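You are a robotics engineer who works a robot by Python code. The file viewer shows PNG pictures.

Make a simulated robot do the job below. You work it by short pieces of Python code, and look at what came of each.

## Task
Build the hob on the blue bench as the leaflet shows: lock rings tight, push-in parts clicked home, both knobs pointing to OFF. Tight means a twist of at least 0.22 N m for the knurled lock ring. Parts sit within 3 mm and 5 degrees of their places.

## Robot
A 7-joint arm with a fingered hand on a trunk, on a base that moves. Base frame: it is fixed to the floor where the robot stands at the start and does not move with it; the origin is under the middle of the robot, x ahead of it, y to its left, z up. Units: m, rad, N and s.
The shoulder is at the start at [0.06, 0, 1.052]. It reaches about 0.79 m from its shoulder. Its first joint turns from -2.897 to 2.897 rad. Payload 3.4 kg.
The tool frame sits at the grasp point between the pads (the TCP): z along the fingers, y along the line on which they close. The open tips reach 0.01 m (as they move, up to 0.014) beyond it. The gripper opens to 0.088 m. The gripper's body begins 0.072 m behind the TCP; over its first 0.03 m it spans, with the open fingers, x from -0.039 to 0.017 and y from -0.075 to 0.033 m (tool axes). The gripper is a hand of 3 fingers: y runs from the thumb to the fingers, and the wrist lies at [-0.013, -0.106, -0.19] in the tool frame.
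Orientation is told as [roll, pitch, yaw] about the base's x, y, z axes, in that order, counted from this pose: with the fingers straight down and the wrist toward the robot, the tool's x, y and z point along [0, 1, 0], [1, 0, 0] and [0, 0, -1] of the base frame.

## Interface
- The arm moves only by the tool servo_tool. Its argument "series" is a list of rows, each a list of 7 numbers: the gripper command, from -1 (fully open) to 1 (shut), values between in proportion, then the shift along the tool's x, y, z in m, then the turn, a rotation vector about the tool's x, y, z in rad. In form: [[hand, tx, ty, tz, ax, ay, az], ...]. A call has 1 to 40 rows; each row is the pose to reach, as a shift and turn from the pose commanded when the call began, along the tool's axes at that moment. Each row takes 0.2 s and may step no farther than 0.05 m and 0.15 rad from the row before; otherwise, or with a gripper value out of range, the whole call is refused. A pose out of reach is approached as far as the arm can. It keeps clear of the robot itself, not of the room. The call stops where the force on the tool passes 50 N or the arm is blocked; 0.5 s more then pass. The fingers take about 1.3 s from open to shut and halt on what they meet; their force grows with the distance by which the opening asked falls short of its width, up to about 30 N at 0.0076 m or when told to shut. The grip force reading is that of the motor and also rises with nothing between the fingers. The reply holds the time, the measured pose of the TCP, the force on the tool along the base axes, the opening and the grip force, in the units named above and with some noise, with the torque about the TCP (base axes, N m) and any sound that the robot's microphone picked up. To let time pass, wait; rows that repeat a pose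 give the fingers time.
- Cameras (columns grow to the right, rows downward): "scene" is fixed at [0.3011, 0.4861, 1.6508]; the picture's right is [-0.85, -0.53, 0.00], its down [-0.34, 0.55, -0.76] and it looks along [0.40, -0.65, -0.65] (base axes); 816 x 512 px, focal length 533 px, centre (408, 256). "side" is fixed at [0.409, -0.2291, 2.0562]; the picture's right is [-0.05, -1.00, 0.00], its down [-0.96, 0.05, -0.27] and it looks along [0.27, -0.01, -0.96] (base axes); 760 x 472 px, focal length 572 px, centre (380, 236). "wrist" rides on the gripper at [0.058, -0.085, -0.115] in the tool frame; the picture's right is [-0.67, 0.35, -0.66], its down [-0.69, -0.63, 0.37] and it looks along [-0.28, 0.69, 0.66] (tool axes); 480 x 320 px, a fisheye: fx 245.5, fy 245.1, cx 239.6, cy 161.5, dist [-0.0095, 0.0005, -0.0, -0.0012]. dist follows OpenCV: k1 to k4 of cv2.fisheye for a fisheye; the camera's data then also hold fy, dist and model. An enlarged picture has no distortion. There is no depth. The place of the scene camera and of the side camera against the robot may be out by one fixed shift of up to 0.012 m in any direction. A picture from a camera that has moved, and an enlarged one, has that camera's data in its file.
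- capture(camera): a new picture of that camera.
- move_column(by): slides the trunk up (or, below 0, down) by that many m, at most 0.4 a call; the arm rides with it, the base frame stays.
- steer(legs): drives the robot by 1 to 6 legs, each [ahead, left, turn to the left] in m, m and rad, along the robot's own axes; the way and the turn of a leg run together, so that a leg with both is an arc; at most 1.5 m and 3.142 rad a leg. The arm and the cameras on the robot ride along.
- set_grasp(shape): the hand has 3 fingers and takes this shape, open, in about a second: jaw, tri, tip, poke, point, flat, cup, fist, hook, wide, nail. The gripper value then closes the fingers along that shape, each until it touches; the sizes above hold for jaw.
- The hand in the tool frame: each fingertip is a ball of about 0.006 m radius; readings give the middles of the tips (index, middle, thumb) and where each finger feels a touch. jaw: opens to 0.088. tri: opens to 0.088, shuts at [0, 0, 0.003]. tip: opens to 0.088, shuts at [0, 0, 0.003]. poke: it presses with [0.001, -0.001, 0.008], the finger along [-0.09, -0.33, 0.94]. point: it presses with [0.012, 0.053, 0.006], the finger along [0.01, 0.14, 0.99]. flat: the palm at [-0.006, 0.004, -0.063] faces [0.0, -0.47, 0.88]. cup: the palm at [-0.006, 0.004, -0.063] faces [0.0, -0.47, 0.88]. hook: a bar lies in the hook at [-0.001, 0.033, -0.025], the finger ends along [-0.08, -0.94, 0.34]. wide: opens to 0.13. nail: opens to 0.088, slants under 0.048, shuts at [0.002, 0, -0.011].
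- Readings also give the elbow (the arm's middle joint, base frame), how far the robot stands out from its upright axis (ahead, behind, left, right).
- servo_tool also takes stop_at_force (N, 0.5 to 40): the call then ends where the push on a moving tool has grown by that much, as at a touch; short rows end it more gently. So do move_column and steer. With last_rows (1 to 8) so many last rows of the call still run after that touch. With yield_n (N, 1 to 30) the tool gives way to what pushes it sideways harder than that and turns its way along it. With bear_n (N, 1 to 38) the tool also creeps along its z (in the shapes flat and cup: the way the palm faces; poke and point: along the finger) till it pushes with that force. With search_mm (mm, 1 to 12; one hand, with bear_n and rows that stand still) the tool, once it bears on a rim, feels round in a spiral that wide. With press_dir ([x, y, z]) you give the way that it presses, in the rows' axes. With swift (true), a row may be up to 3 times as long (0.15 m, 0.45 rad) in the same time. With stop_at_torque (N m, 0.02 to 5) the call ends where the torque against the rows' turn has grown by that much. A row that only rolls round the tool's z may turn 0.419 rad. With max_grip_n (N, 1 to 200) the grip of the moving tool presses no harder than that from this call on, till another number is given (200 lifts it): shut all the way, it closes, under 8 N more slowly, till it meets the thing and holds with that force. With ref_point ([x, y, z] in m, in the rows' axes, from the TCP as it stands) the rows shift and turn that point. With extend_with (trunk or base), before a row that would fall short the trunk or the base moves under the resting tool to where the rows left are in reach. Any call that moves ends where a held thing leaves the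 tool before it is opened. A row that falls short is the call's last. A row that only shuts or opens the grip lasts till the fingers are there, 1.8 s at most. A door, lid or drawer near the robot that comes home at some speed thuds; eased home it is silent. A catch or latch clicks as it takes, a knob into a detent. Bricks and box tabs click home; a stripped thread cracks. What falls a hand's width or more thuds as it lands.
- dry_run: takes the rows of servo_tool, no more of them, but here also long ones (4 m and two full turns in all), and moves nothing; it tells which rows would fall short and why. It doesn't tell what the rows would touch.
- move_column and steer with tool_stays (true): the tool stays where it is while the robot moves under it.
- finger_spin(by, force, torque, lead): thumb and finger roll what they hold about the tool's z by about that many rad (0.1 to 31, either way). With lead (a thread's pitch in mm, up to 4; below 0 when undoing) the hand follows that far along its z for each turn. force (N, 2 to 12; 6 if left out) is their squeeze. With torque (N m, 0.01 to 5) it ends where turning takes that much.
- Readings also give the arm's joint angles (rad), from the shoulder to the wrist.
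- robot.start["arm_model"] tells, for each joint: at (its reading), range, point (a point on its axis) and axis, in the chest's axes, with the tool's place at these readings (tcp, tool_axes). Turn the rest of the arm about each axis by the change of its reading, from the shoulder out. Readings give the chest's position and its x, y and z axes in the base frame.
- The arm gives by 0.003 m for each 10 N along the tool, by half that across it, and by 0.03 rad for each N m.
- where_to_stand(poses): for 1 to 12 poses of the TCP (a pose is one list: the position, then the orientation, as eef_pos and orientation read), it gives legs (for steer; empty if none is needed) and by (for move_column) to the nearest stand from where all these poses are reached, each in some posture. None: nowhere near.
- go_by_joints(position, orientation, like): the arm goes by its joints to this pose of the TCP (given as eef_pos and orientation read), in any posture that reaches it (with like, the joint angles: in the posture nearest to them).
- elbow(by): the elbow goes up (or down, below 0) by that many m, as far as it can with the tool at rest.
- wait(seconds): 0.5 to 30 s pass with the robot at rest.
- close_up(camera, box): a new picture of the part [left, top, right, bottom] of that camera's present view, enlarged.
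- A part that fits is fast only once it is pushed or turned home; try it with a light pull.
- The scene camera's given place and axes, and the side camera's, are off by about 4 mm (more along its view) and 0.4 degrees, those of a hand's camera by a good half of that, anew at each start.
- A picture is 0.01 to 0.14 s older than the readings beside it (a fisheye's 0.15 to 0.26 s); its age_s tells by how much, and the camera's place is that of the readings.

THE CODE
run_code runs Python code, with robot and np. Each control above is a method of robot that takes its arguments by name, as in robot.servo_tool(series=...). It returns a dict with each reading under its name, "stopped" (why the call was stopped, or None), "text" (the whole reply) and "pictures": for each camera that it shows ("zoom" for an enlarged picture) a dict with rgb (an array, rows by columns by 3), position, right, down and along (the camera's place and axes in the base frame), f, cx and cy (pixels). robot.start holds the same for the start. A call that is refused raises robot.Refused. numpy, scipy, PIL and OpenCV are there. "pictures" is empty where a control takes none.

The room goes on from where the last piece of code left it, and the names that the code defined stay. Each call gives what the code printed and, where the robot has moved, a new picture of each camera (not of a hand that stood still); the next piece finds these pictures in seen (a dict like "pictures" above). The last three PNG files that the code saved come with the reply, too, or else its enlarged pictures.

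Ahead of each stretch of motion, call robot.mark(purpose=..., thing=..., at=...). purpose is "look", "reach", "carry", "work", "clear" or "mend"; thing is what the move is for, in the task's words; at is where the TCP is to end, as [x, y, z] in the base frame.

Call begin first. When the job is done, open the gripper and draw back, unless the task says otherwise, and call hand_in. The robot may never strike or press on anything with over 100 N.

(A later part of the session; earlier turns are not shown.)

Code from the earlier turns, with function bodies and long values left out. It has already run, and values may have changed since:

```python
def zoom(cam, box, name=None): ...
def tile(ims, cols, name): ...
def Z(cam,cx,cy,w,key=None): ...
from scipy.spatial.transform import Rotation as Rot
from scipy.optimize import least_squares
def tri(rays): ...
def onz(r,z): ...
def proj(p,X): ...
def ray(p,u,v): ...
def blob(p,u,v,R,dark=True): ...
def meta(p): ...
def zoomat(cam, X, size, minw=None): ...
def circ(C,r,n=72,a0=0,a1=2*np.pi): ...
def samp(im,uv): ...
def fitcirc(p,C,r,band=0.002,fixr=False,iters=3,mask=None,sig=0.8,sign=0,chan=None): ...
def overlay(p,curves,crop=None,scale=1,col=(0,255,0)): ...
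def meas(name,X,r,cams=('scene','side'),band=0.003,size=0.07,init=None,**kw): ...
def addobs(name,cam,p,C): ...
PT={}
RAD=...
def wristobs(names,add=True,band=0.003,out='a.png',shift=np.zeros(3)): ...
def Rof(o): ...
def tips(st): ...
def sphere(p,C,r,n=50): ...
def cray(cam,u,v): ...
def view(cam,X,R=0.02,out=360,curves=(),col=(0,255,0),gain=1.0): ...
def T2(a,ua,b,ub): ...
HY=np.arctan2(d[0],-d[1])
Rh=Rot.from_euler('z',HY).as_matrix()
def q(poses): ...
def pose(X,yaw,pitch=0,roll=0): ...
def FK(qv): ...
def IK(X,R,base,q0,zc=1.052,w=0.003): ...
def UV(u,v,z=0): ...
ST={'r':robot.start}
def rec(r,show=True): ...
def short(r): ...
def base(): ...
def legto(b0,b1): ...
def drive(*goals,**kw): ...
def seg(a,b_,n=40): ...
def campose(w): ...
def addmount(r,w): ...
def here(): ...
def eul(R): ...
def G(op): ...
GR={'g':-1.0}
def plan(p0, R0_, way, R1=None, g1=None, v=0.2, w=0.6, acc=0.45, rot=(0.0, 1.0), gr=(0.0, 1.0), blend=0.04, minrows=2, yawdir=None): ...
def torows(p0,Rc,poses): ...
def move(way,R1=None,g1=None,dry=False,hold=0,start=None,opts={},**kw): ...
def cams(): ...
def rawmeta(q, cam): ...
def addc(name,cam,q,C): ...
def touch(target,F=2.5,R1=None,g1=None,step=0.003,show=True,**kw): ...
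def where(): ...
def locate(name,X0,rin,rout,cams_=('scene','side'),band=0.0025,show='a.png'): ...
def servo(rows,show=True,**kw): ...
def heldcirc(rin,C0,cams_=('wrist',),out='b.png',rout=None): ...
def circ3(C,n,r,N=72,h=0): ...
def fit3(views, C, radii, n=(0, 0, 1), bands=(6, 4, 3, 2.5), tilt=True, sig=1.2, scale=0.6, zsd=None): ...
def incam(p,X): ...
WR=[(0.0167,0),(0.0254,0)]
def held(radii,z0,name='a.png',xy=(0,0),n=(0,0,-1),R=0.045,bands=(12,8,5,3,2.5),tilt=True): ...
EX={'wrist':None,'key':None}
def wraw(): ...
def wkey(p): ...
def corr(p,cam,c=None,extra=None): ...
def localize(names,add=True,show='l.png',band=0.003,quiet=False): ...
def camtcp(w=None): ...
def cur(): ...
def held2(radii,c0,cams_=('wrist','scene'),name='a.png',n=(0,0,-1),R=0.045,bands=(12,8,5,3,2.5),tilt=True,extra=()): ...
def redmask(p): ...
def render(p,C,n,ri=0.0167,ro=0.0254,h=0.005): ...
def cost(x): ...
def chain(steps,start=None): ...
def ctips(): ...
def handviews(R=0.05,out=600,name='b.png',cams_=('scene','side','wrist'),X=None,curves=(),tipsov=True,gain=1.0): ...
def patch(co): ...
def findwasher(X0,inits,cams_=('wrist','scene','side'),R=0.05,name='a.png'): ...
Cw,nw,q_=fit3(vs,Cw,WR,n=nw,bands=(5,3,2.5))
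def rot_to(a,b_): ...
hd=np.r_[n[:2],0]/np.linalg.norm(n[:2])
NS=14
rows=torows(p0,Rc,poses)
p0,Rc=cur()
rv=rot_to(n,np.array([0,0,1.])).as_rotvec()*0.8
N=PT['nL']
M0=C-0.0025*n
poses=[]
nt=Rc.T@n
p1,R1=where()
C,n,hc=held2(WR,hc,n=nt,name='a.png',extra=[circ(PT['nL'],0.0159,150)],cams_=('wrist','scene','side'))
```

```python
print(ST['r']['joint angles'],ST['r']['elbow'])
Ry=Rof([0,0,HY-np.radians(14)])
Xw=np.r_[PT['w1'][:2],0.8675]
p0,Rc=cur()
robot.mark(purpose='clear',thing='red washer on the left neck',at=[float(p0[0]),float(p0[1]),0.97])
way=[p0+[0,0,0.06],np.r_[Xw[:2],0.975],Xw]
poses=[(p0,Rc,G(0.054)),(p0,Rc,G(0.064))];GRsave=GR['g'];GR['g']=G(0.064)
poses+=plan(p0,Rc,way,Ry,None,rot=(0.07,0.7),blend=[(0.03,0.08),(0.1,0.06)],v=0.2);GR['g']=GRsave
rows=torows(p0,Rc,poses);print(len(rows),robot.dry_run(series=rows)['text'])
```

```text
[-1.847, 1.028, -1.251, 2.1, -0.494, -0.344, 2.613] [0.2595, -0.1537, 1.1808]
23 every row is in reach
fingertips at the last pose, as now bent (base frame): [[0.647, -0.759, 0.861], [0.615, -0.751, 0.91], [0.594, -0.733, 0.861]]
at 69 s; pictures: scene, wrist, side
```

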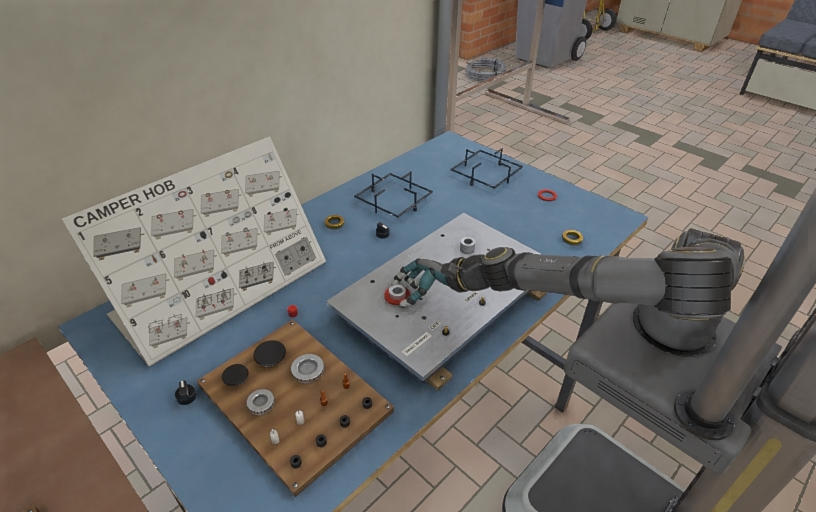

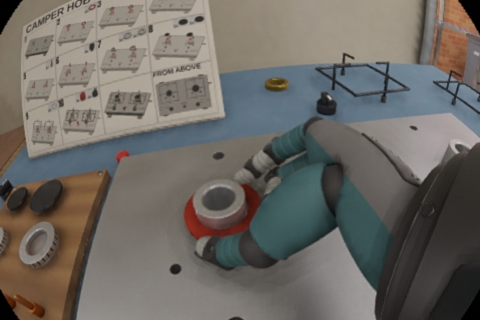

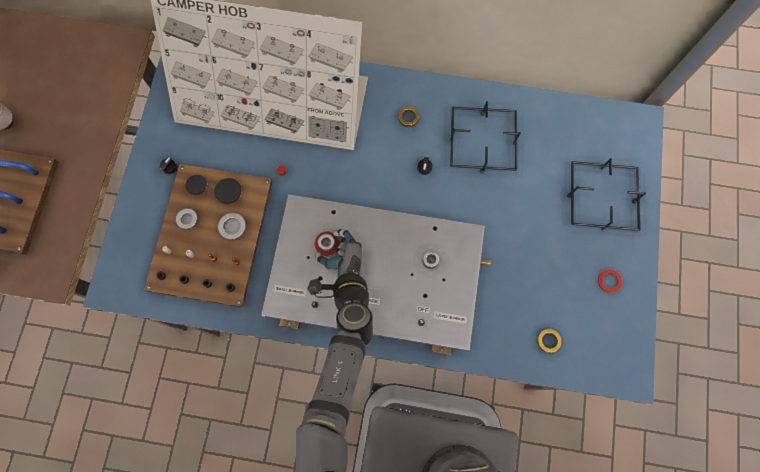

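```python
def release(op,up=0.035,ops=None,thing='',v=0.1,R1=None,shift=(0,0,0),**kw):
    p0,Rc=cur();tgt=p0+np.array([0,0,up])+shift
    robot.mark(purpose='clear',thing=thing,at=[float(a) for a in tgt])
    poses=[(p0,Rc,G(o)) for o in (ops or [op])];GR['g']=G(op)
    poses+=plan(p0,Rc,[tgt],R1,None,v=v,rot=(0.4,1));return servo(torows(p0,Rc,poses),**kw)
release(0.064,0.04,ops=[0.064],thing='red washer on the left neck')
robot.mark(purpose='reach',thing='second red washer',at=[float(Xw[0]),float(Xw[1]),0.859])
p0,Rc=cur()
move([p0+[0,0,0.03],np.r_[Xw[:2],0.985],Xw],Ry,G(0.060),rot=(0.0,0.7),blend=[(0.03,0.08),(0.1,0.08)],gr=(0.3,0.31),v=0.22,opts=dict(show='full'));where()
Wc=locate('w1',PT['w1'],0.0167,0.0254,cams_=('scene','side','wrist'))
tile([view(c,PT['nL']-[0,0,0.015],0.04,400,curves=[circ(PT['nL']-[0,0,0.019],0.0254,200)])['ov'] for c in ('scene','side')],2,'b.png')
```

```text
clock: 71.1 | eef_pos: [0.7135, -0.1502, 0.9634] | orientation: [0.886, -0.005, -0.695] | force: [0.3, -0.4, -0.1] | wrist_torque: [0.02, -0.01, 0.0] | opening: 0.0659 | finger_force: 0.1 | fingertips: [[0.0006, 0.038, 0.0037], [-0.0069, -0.0028, -0.0398], [0.0002, -0.0388, 0.0032]] | joints allow a turn about the tool's z of: [2.967, -2.443]
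clock: 76.1
eef_pos: [0.6195, -0.7464, 0.8644]
orientation: [0.004, -0.001, -0.454]
force: [-0.2, 0.7, 1.4]
wrist_torque: [-0.01, 0.0, -0.01]
opening: 0.062
finger_force: 0.2
shape: tip
fingertips: [[-0.0004, 0.0367, 0.0039], [-0.0069, -0.0028, -0.0398], [0.0, -0.0376, 0.003]]
joint angles: [-1.667, -1.103, -1.946, 1.684, -1.389, 0.574, 0.443]
elbow: [0.2374, -0.625, 1.1599]
joints allow a turn about the tool's z of: [2.269, -1.396]
trunk travel left (down, up): [-0.525, 0.065]
robot x, y, heading: [0.1805, -0.3691, -0.222]
stands out: [0.563, 0.261, 0.268, 0.322]
chest position: [0.1792, -0.3712, 1.0512]
chest axes: [[0.9746, -0.2239, 0.0004], [0.2239, 0.9746, 0.0002], [-0.0004, -0.0001, 1.0]]
  tcp [ 0.6196 -0.7463  0.8651] eul [ 0.0051 -0.0003 -0.4548] opening 0.062
w1 scene [ 0.6197 -0.7464  0.8543] 0.1
w1 side [ 0.6197 -0.7465  0.8543] 0.06
w1 wrist [ 0.6201 -0.7453  0.8543] 0.23
at 76 s; pictures: scene, wrist, side, a.png, b.png
```

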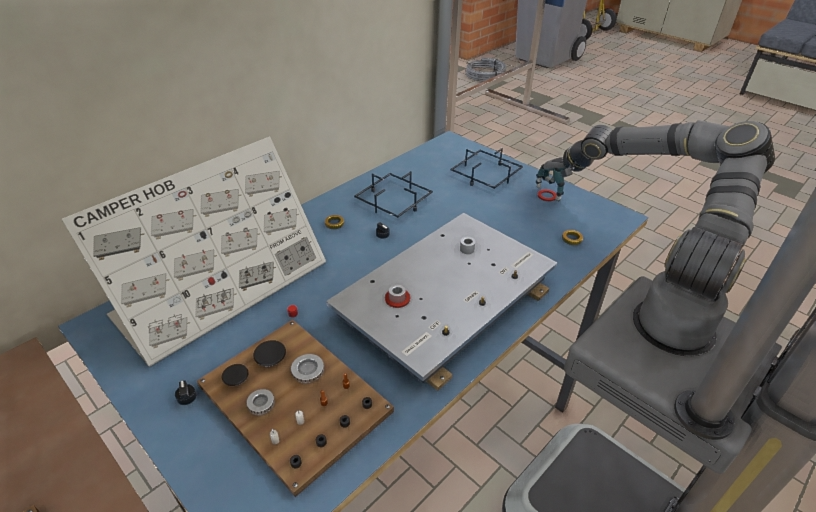

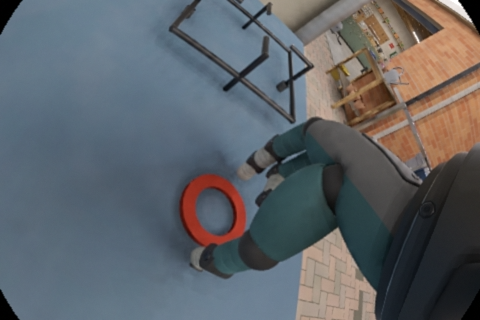

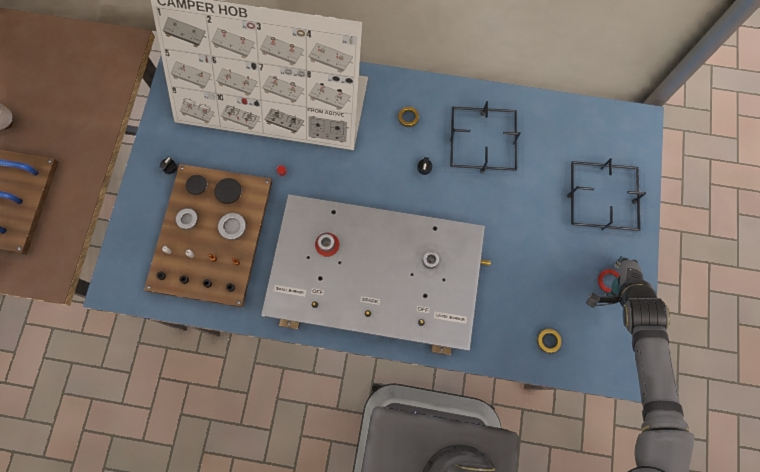

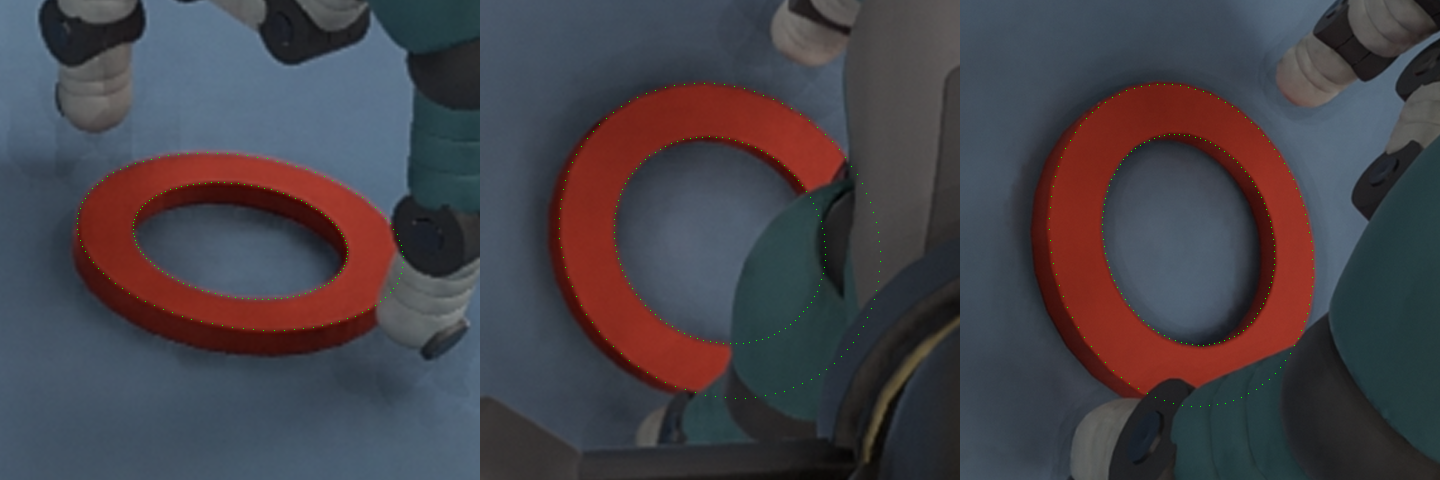

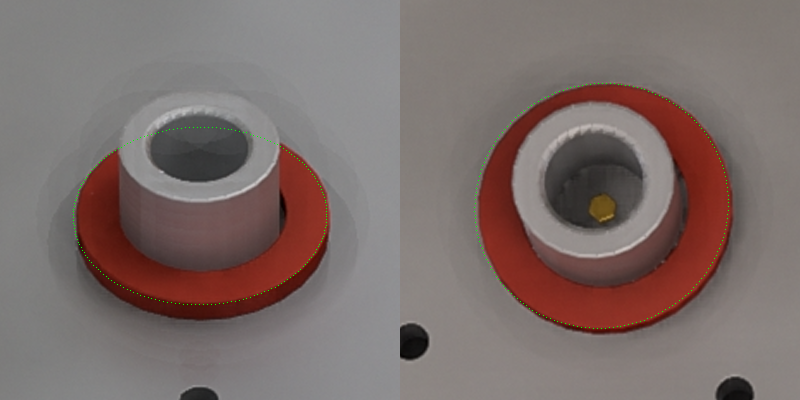

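```python
RAD['w1']=0.0254
def localize1(X,rin,band=0.0025,R=None,quiet=False,sign=0):
    # fix the hand camera with one known horizontal circle (centre X, radius rin) plus the arm's readings
    EX['key']=None;full=wraw();p=zoomat('wrist',X,max(rin*4,0.03),minw=30)
    C,rr,e=fitcirc(corr(p,'wrist'),X,rin,band=band,iters=4,sig=1.5);uv=proj(corr(p,'wrist'),C)[0]
    a,Ra=here();EX['key']=wkey(full)
    def f(x):
        EX['wrist']=x;o,d=ray(corr(p,'wrist'),*uv);pc,Rc=camtcp(full)
        return np.r_[x/np.array([.0008]*3+[.0016]*3),np.cross(X-o,d)/0.0001,(pc-a)/0.0007,Rot.from_matrix(Rc@Ra.T).as_rotvec()/0.001]
    s=least_squares(f,np.zeros(6),x_scale=1e-3);EX['wrist']=s.x
    if not quiet: print('localized on one circle: r',round(rr*1e3,2),'e',round(e,2),'corr',np.round(s.x*1e3,2))
    return overlay(corr(p,'wrist'),[circ(X,rin,200)])
W1=np.array([0.6197,-0.7465,0.8543])
localize1(W1,0.0167);p0,Rc=where();print('washer in tool',Rc.T@(W1-p0)*1e3)
X=np.r_[W1[:2],0]-Rc@[0,-0.0004,0];g=G(0.060)
poses=[(np.r_[p0[:2]+(X[:2]-p0[:2])*k,z],Rc,g) for k,z in ((1,0.8625),(1,0.860),(1,0.8575),(1,0.8555),(1,0.854),(1,0.854),(1,0.854))]
r=servo(torows(p0,Rc,poses),max_grip_n=3)
localize1(W1,0.0167);p0,Rc=where();print('washer in tool',Rc.T@(W1-p0)*1e3)
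```

```text
localized on one circle: r 16.93 e 0.03 corr [ 0.49  0.89  0.63  0.71  1.41 -1.63]
  tcp [ 0.6194 -0.7474  0.8659] eul [ 0.0045 -0.0006 -0.4545] opening 0.062
washer in tool [ 0.9096 -0.1855 11.5604]
clock: 77.5 | eef_pos: [0.6211, -0.7467, 0.859] | orientation: [0.004, -0.007, -0.452] | force: [-1.6, 0.5, 11.8] | mean force: [-1.65, 0.16, 11.45] | wrist_torque: [-0.05, -0.12, 0.03] | opening: 0.0609 | finger_force: 0.1 | fingertips: [[0.0005, 0.0344, 0.0039], [-0.0069, -0.0028, -0.0398], [0.0006, -0.0382, 0.0027]] | touch: [[0.0009, 0.039, 0.0095], -, [0.0027, -0.0426, 0.0096]] | joints allow a turn about the tool's z of: [2.269, -1.396]
localized on one circle: r 17.02 e 0.03 corr [-0.16  0.13  1.    0.   -0.72 -0.61]
  tcp [ 0.6208 -0.7461  0.8594] eul [ 0.004  -0.0073 -0.4522] opening 0.0609
washer in tool [-0.8413 -0.8313  5.1289]
at 78 s; pictures: scene, wrist, side, 649_zoom.png, 656_zoom.png
```

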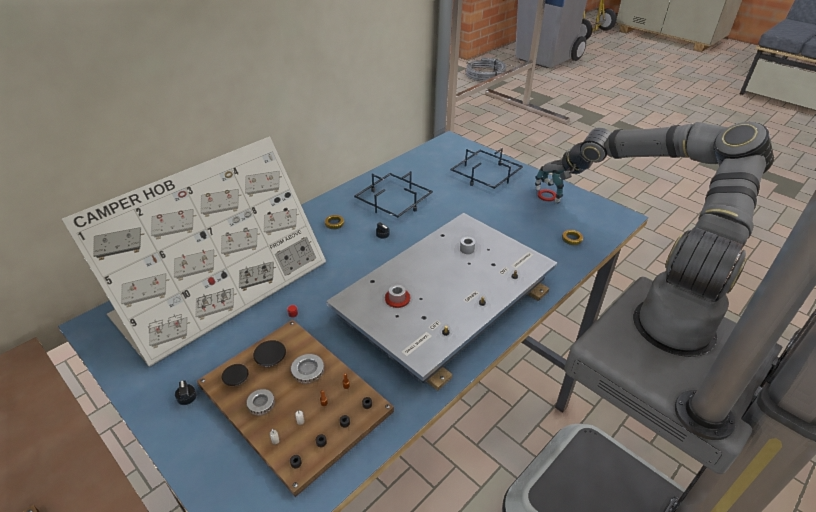

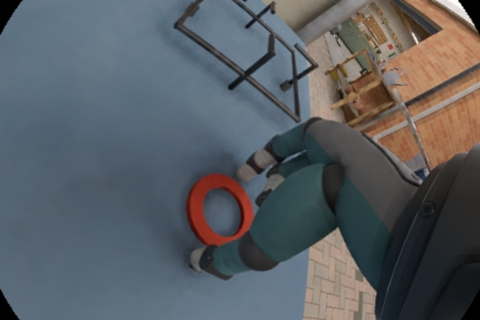

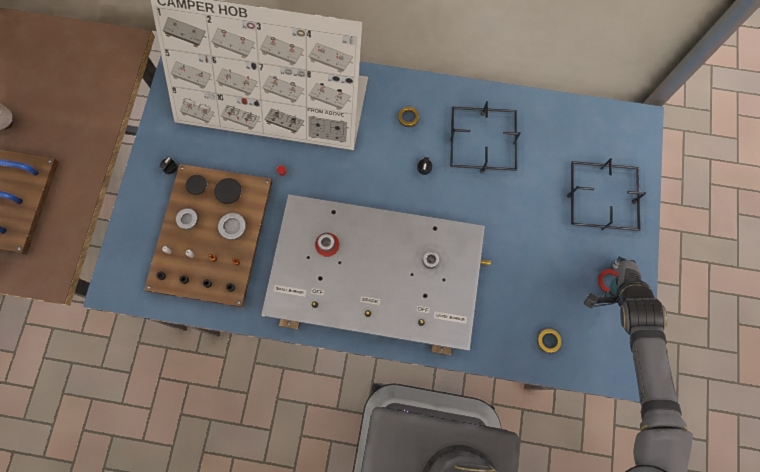

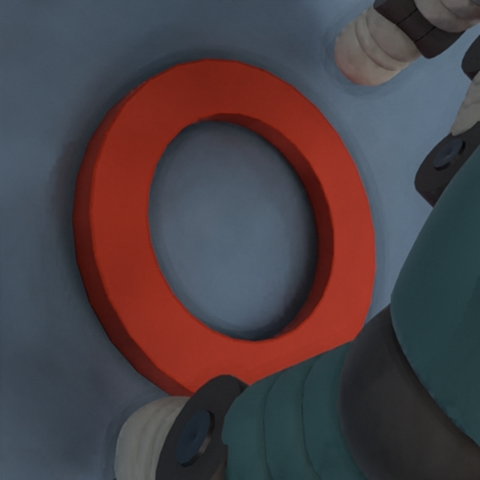

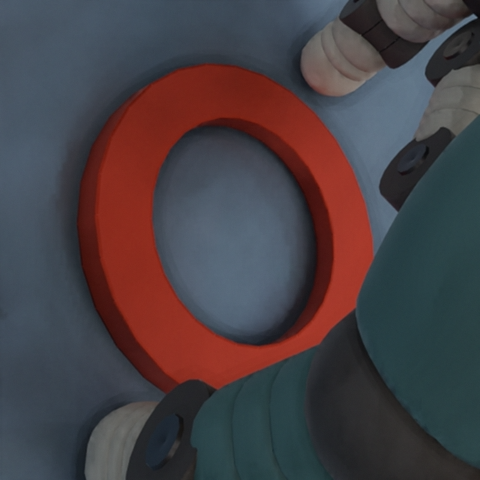

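```python
g=G(0.0455)
r=servo([[G(0.054),0,0,0,0,0,0],[g,0,0,0,0,0,0],[g,0,0,0,0,0,0],[g,0,0,0,0,0,0]],max_grip_n=5)
robot.mark(purpose='carry',thing='second red washer onto the right burner neck',at=[float(PT['nR'][0]),float(PT['nR'][1]),0.922])
r=servo([[g,0,0,-z,0,0,0] for z in (0.002,0.004,0.0065,0.010,0.015,0.020,0.024)]);where()
WR=[(0.01685,0),(0.0255,0)]
C,n,hc=held2(WR,[0,-0.0005,0.006],cams_=('wrist',))
T=np.array(r['fingertips']);print(r['touch'])
```

```text
clock: 78.8 | eef_pos: [0.6221, -0.746, 0.8595] | orientation: [0.006, -0.004, -0.451] | force: [-0.6, -0.1, 12.0] | mean force: [-0.96, -0.09, 11.17] | wrist_torque: [0.04, 0.01, -0.02] | opening: 0.0481 | finger_force: 5.8 | fingertips: [[0.0, 0.0301, 0.0028], [-0.0068, -0.0031, -0.0472], [-0.0003, -0.031, 0.0028]] | touch: [[0.0016, 0.0313, 0.0086], -, [0.0034, -0.0338, 0.0094]] | joints allow a turn about the tool's z of: [2.269, -1.396]
clock: 80.6 | eef_pos: [0.6204, -0.7465, 0.867] | orientation: [0.002, 0.0, -0.453] | force: [0.6, 0.9, 0.2] | wrist_torque: [0.01, -0.01, 0.01] | opening: 0.0448 | finger_force: 0.0 | fingertips: [[-0.0005, 0.029, 0.0029], [-0.007, -0.0024, -0.0408], [-0.0007, -0.0284, 0.0031]] | joints allow a turn about the tool's z of: [2.269, -1.396] | stopped in row 7: the held thing left the tool; the commanded pose is now the measured one
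  tcp [ 0.6197 -0.7464  0.8672] eul [ 0.0027  0.0008 -0.4547] opening 0.0448
held: world [ 0.6187 -0.7464  0.8606] tilt deg [2.39 8.78] | in tool [-0.15  0.02  7.03] q 0.75
Traceback (most recent call last):
  File "code63", line 8, in <module>
    T=np.array(r['fingertips']);print(r['touch'])
                                      ~^^^^^^^^^
KeyError: 'touch'
at 81 s; pictures: scene, wrist, side, a.png
```

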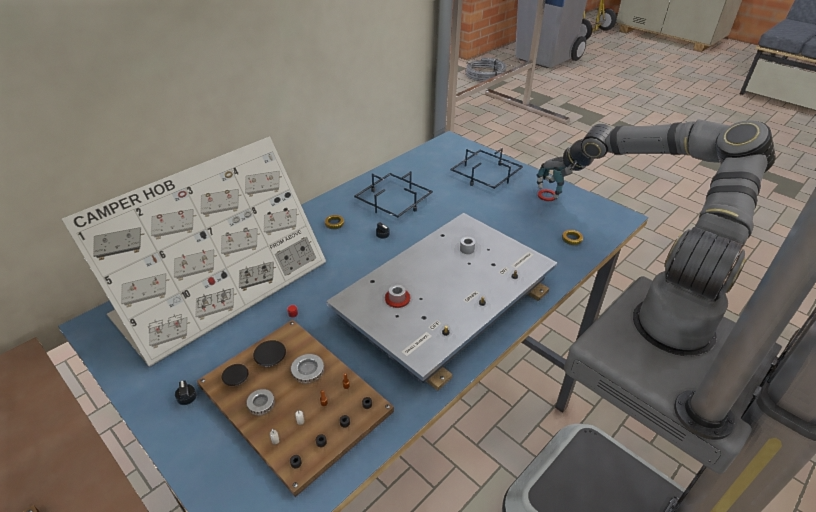

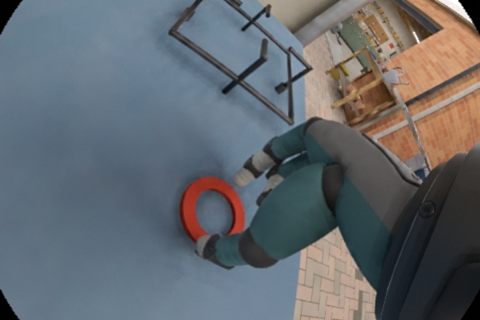

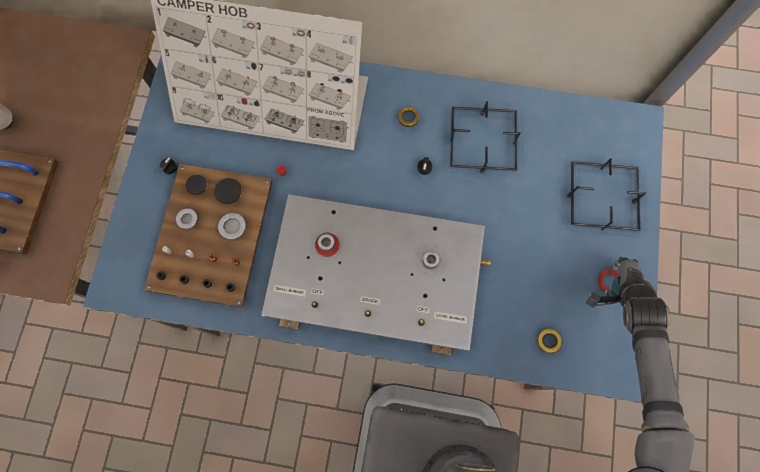

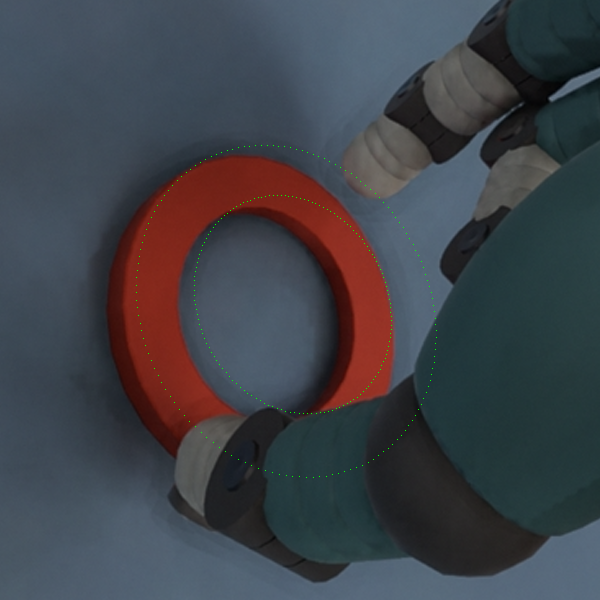

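```python
W1=locate('w1',W1,0.0167,0.0254,cams_=('scene','side'))
localize1(W1,0.0169);p0,Rc=where();print('washer in tool',Rc.T@(W1-p0)*1e3)
X=np.r_[W1[:2],0]-Rc@[0.0003,-0.0002,0];g=G(0.059)
robot.mark(purpose='mend',thing='second red washer',at=[float(X[0]),float(X[1]),0.859])
poses=[(np.r_[p0[:2]+(X[:2]-p0[:2])*k,z],Rc,g) for k,z in ((0.5,p0[2]),(1,p0[2]-0.001),(1,0.863),(1,0.860),(1,0.8575),(1,0.856),(1,0.8555),(1,0.8555))]
r=servo(torows(p0,Rc,poses),max_grip_n=12)
localize1(W1,0.0169);p0,Rc=where();print('washer in tool',Rc.T@(W1-p0)*1e3)
```

```text
w1 scene [ 0.6196 -0.7469  0.8543] 0.11
w1 side [ 0.6197 -0.747   0.8543] 0.06
localized on one circle: r 16.73 e 0.05 corr [ 0.42 -0.73  0.83  2.15  0.67 -1.95]
  tcp [ 0.6201 -0.7469  0.8678] eul [ 0.0024  0.0003 -0.4539] opening 0.0448
washer in tool [-0.2704 -0.332  13.4783]
clock: 82.9 | eef_pos: [0.6201, -0.7463, 0.859] | orientation: [0.005, -0.004, -0.452] | force: [0.0, 0.7, 8.7] | wrist_torque: [0.03, 0.03, 0.05] | opening: 0.0585 | finger_force: 0.1 | fingertips: [[0.0006, 0.0346, 0.0026], [-0.007, -0.0024, -0.0408], [0.0004, -0.0368, 0.002]] | touch: [[0.0035, 0.0392, 0.0088], -, [0.0027, -0.0394, 0.0092]] | joints allow a turn about the tool's z of: [2.269, -1.396]
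localized on one circle: r 16.89 e 0.04 corr [ 0.47  0.47  0.59  0.91  0.75 -0.03]
  tcp [ 0.6196 -0.7461  0.8593] eul [ 0.0049 -0.0036 -0.4522] opening 0.0585
washer in tool [-0.791   0.4286  4.9904]
at 83 s; pictures: scene, wrist, side, a.png
```

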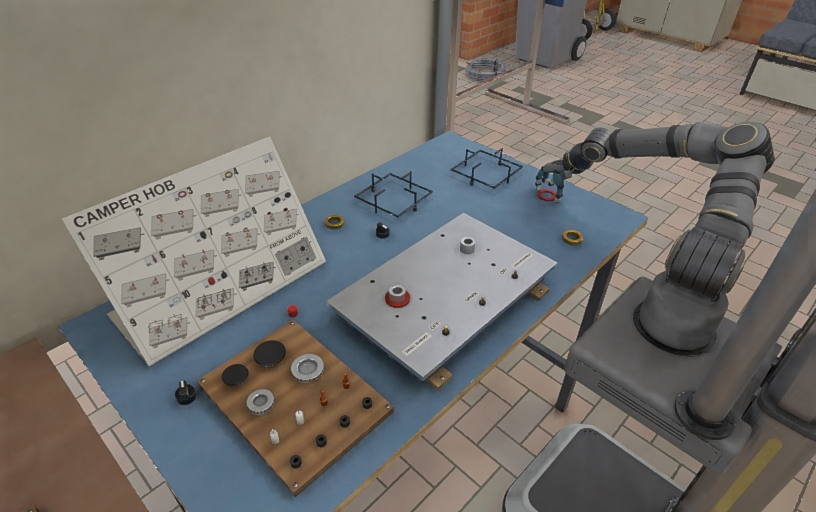

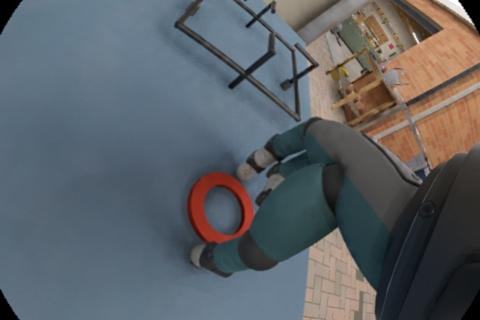

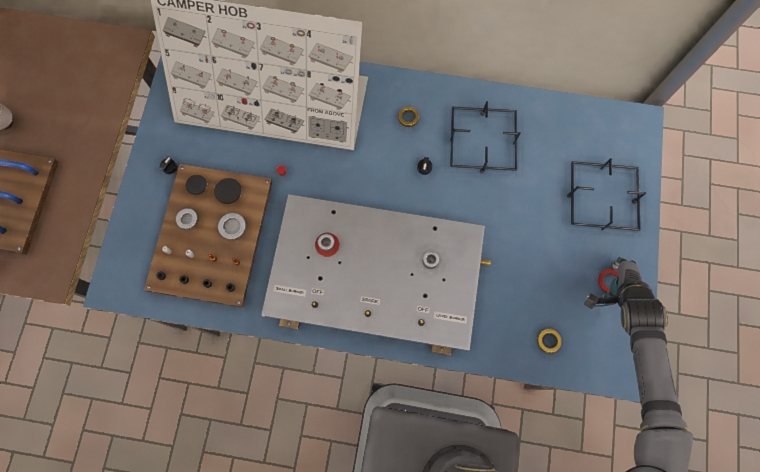

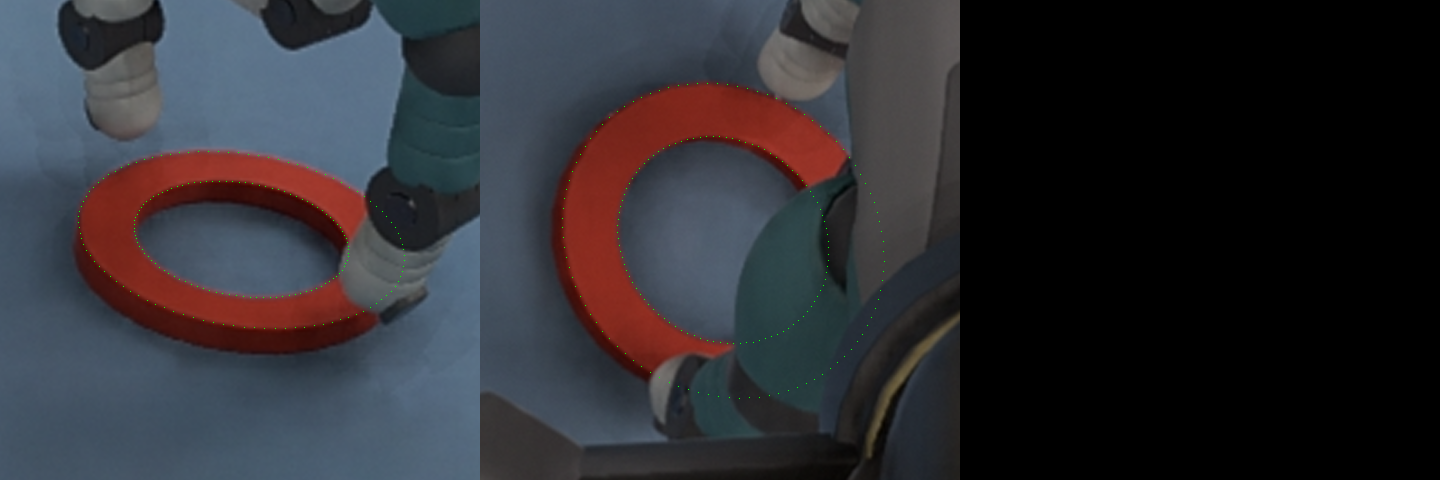

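```python
g=G(0.0452)
r=servo([[G(0.053),0,0,0,0,0,0],[g,0,0,0,0,0,0],[g,0,0,0,0,0,0],[g,0,0,0,0,0,0]],max_grip_n=12)
localize1(W1,0.0169);p0,Rc=where();print('washer in tool',Rc.T@(W1-p0)*1e3)
handviews(R=0.045,out=600)
```

```text
clock: 84.6 | eef_pos: [0.6202, -0.7467, 0.8591] | orientation: [0.004, 0.001, -0.454] | force: [-0.6, 1.0, 9.2] | mean force: [-0.48, 0.7, 9.69] | wrist_torque: [0.05, 0.08, -0.06] | opening: 0.0449 | finger_force: 1.2 | fingertips: [[-0.0006, 0.0288, 0.0033], [-0.007, -0.0029, -0.0444], [-0.0002, -0.0299, 0.0019]] | touch: [[0.0022, 0.0283, 0.007], -, [0.0017, -0.0299, 0.0065]] | joints allow a turn about the tool's z of: [2.269, -1.396]
localized on one circle: r 16.93 e 0.05 corr [-0.04  0.46  0.03 -2.41 -0.21 -1.53]
  tcp [ 0.6205 -0.7469  0.8595] eul [ 0.0047  0.0002 -0.4539] opening 0.0449
washer in tool [-0.4267 -0.6707  5.1989]
at 85 s; pictures: scene, wrist, side, b.png
```

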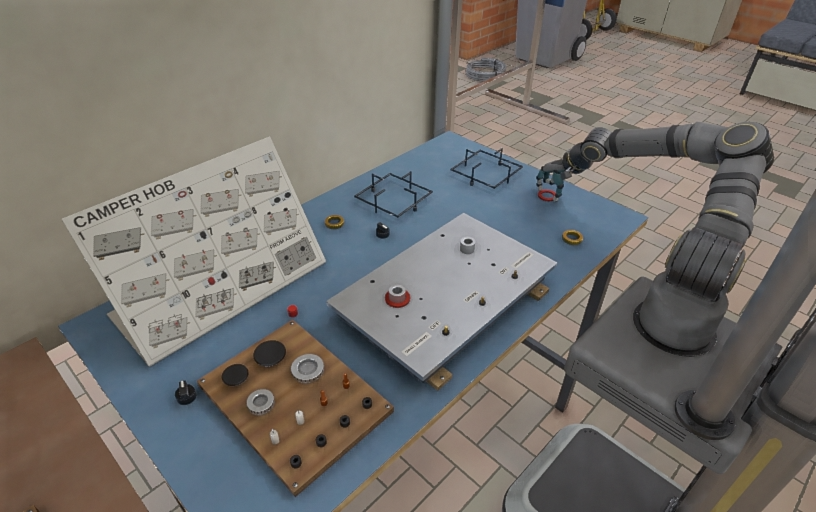

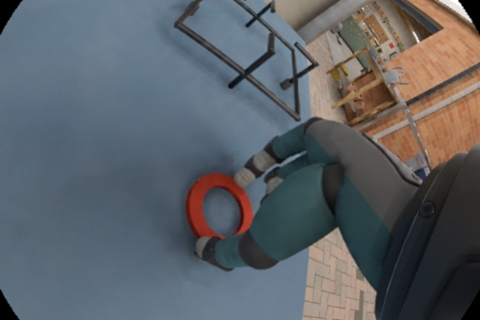

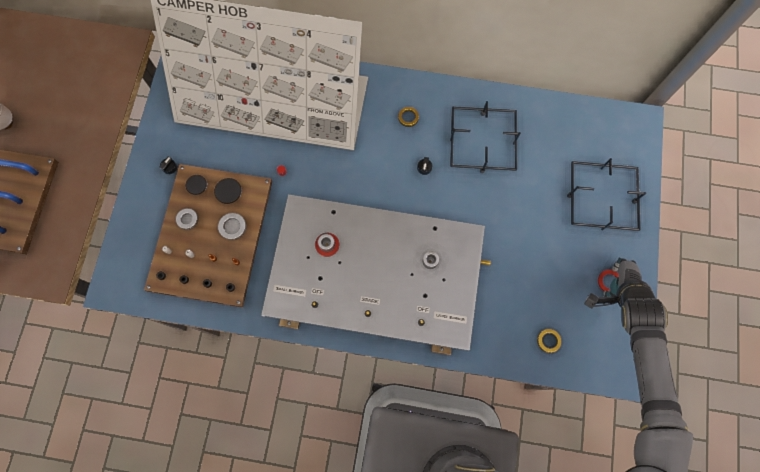

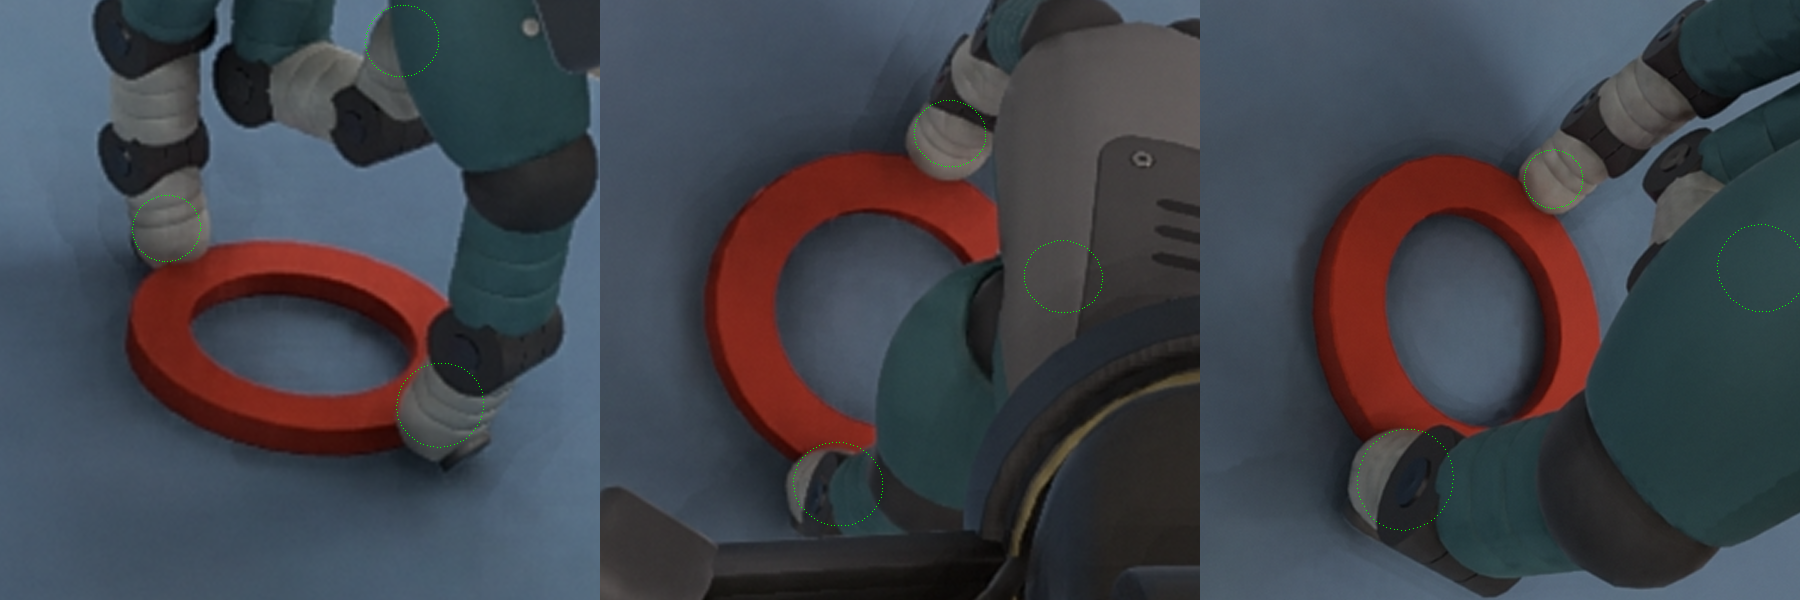

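```python
robot.mark(purpose='carry',thing='second red washer onto the right burner neck',at=[float(PT['nR'][0]),float(PT['nR'][1]),0.922])
r=servo([[g,0,0,-z,0,0,0] for z in (0.001,0.0025,0.004,0.006,0.009,0.013,0.017,0.020)]);where()
if 'touch' in r: C,n,hc=held2(WR,[0,-0.0005,0.0055],cams_=('wrist',))
```

```text
clock: 86.6 | eef_pos: [0.6198, -0.7477, 0.8686] | orientation: [0.002, 0.001, -0.454] | force: [-0.1, 0.4, -0.5] | wrist_torque: [0.04, -0.02, 0.02] | opening: 0.0441 | finger_force: 0.0 | fingertips: [[0.0001, 0.0279, 0.0029], [-0.0069, -0.003, -0.0403], [-0.0003, -0.0287, 0.0017]] | joints allow a turn about the tool's z of: [2.269, -1.396] | stopped in row 8: the held thing left the tool; the commanded pose is now the measured one
  tcp [ 0.6202 -0.7475  0.8685] eul [ 0.003   0.0007 -0.4542] opening 0.0441
at 87 s; pictures: scene, wrist, side
```

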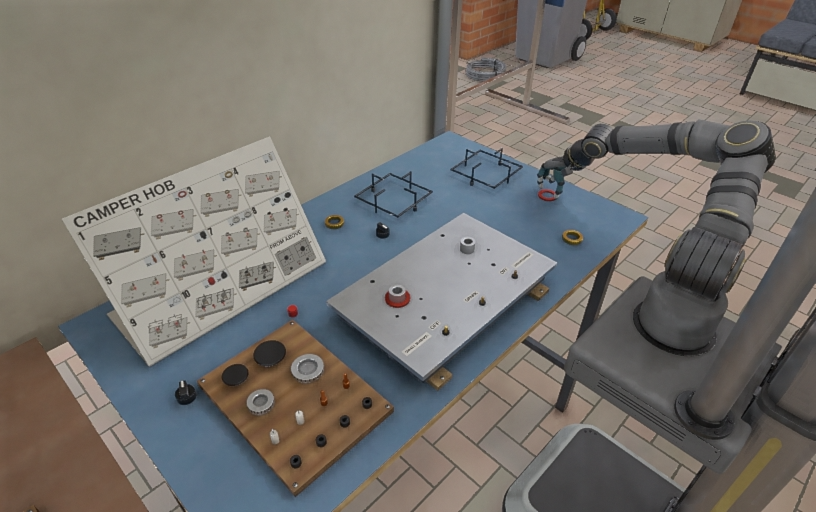

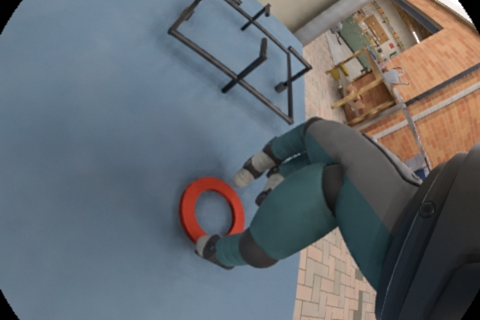

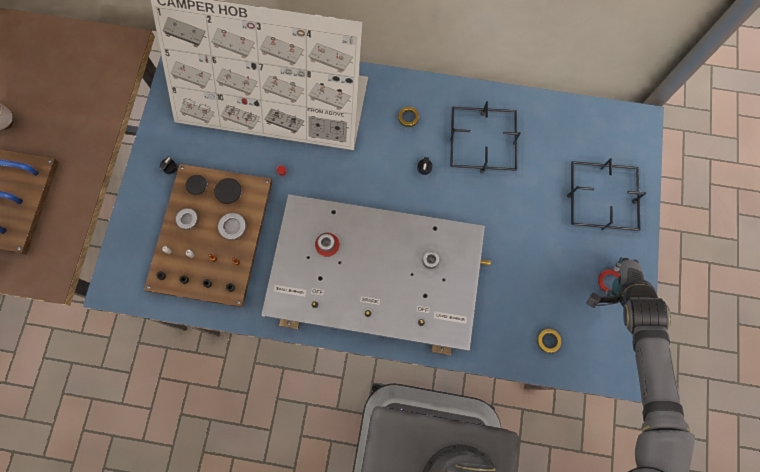

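```python
K=UV(0.526,-0.697,0.8493)
ps,pd=view('scene',K,0.05,700),view('side',K,0.05,700)
cur_=[seg(K,K+UV(0.05,0)),seg(K,K+UV(0,0.05))]
tile([overlay(ps,cur_),overlay(pd,cur_)],2,'a.png')
```

```text
at 87 s; pictures: a.png
```

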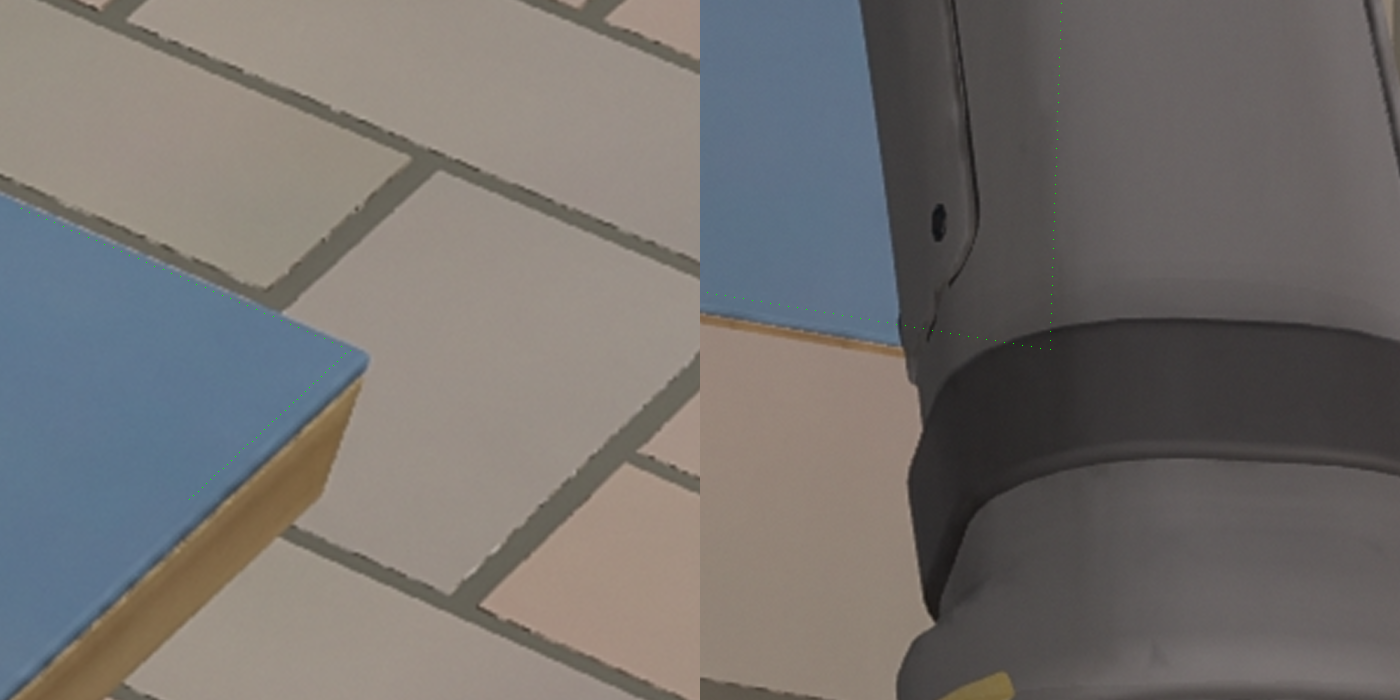

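```python
K=onz(ray(ps,369,357),0.8488);Kuv=Rh.T@K;print(Kuv)
for uv in ((0,193),(0,695),(180,528)): print(Rh.T@onz(ray(ps,*uv),0.8488))
W1=locate('w1',W1,0.0167,0.0254,cams_=('scene','side'))
localize1(W1,0.0169);p0,Rc=where();print('washer in tool',Rc.T@(W1-p0)*1e3)
Rk=Rof([0,0,HY-np.pi/4]);Xc=UV(Kuv[0]+0.014,Kuv[1]+0.014,0.859);Xs=UV(Kuv[0]+0.040,Kuv[1]+0.034,0.859)
chain([(np.r_[W1[:2],0.859],Rc),(Xs,Rk),(Xc,Rk),(Xc+[0,0,0.1],Rk),(PT['nR']+[0,0,0.02],Rof([0,0,HY]))])
```

```text
[ 0.5235 -0.698   0.8488]
[ 0.5804 -0.6993  0.8488]
[ 0.5242 -0.587   0.8488]
[ 0.5241 -0.6404  0.8488]
w1 scene [ 0.6188 -0.7472  0.8543] 0.1
w1 side [ 0.6188 -0.7474  0.8543] 0.06
localized on one circle: r 16.84 e 0.04 corr [ 0.01  1.29 -0.41 -0.85  0.53 -1.26]
  tcp [ 0.6194 -0.7475  0.8682] eul [ 0.0024  0.001  -0.4542] opening 0.0441
washer in tool [-0.0794 -0.6081 13.8852]
22 every row is in reach
at 87 s; pictures: scene, wrist, side, a.png
```

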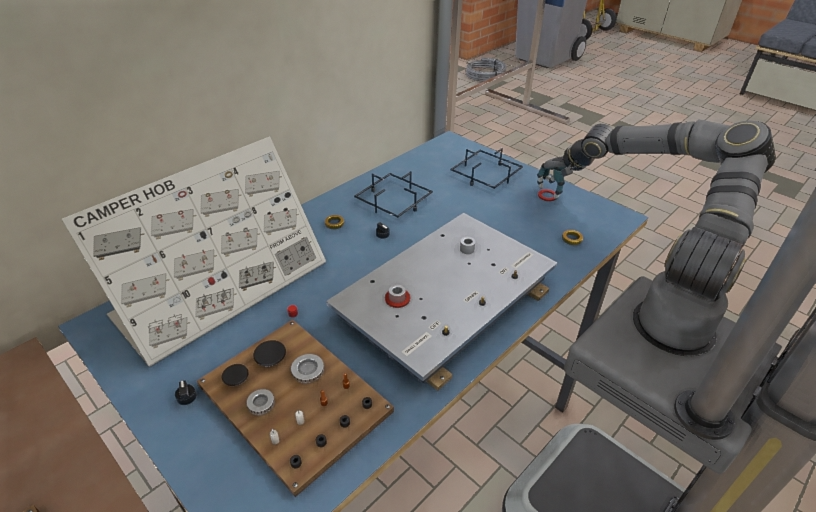

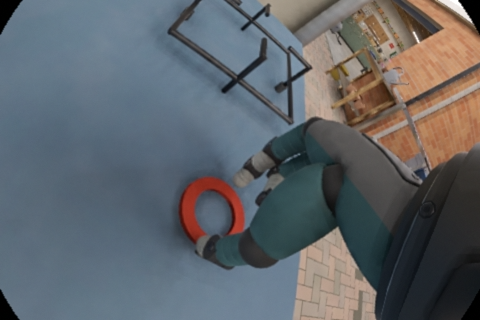

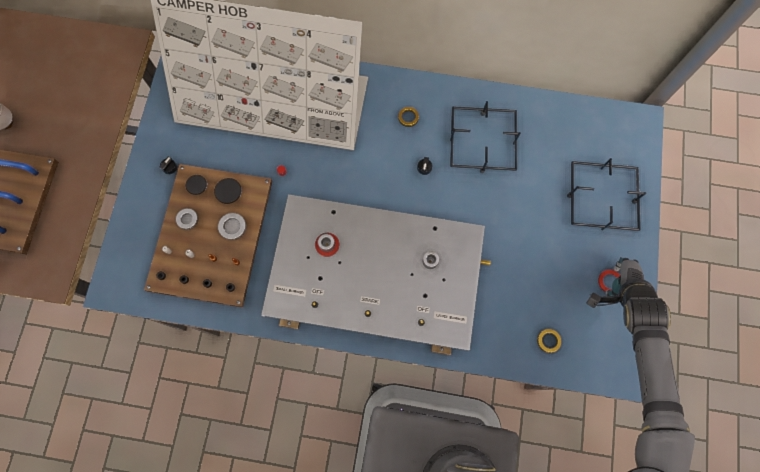

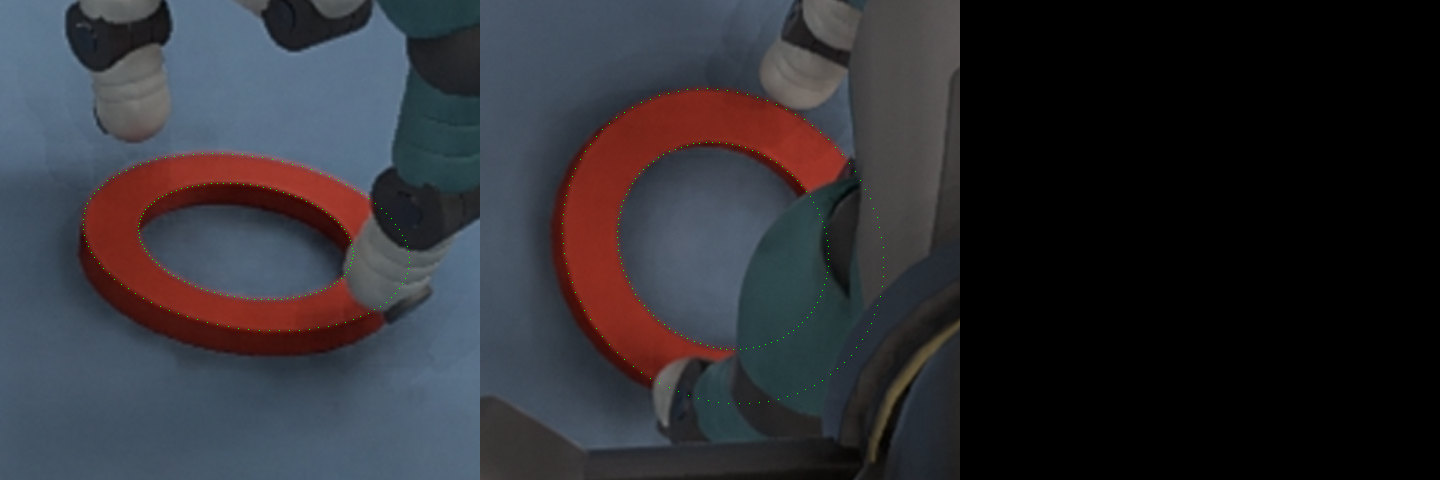

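```python
X=np.r_[W1[:2],0]-Rc@[0.0,-0.0003,0];g=G(0.057)
robot.mark(purpose='mend',thing='second red washer',at=[float(a) for a in Xc])
poses=[(np.r_[p0[:2]+(X[:2]-p0[:2])*k,z],Rc,g) for k,z in ((0.5,p0[2]),(1,p0[2]-0.001),(1,0.863),(1,0.860),(1,0.8583),(1,0.8578))]
poses+=[(poses[-1][0],Rc,G(0.045))]*3
r=servo(torows(p0,Rc,poses),max_grip_n=5);p0,Rc=where()
Rk=Rot.from_euler('z',HY-np.pi/4-eul(Rc)[2]).as_matrix()@Rc
r=move([np.r_[Xs[:2],p0[2]]],Rk,v=0.08,acc=0.15,opts=dict(bear_n=3.5));where()
handviews(R=0.06,cams_=('scene','wrist'),curves=[seg(K,K+UV(0.1,0)),seg(K,K+UV(0,0.1))])
```

```text
clock: 89.6 | eef_pos: [0.6213, -0.7458, 0.8601] | orientation: [0.004, -0.001, -0.454] | force: [0.2, -0.2, 8.0] | mean force: [-0.2, 0.13, 5.31] | wrist_torque: [0.02, 0.01, 0.01] | opening: 0.0461 | finger_force: 5.0 | fingertips: [[-0.0001, 0.0297, 0.0041], [-0.0074, -0.0031, -0.0452], [0.0001, -0.0295, 0.0035]] | touch: [[0.0011, 0.0279, 0.0066], -, [0.001, -0.0283, 0.0074]] | joints allow a turn about the tool's z of: [2.269, -1.396]
  tcp [ 0.6212 -0.746   0.86  ] eul [ 0.0047 -0.0019 -0.4539] opening 0.0461
clock: 93.3 | eef_pos: [0.4093, -0.7688, 0.861] | orientation: [0.004, -0.005, -0.999] | force: [2.7, 0.1, 4.0] | wrist_torque: [0.0, -0.05, -0.01] | opening: 0.0457 | finger_force: 1.9 | fingertips: [[0.001, 0.0292, 0.0043], [-0.0069, -0.0027, -0.0431], [0.0009, -0.0277, 0.0028]] | touch: [[0.0024, 0.0273, 0.0063], -, [0.0014, -0.0237, 0.005]] | joints allow a turn about the tool's z of: [2.618, 0.0]
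  tcp [ 0.4093 -0.7687  0.861 ] eul [ 0.0046 -0.0053 -0.9991] opening 0.0457
at 93 s; pictures: scene, wrist, side, b.png
```

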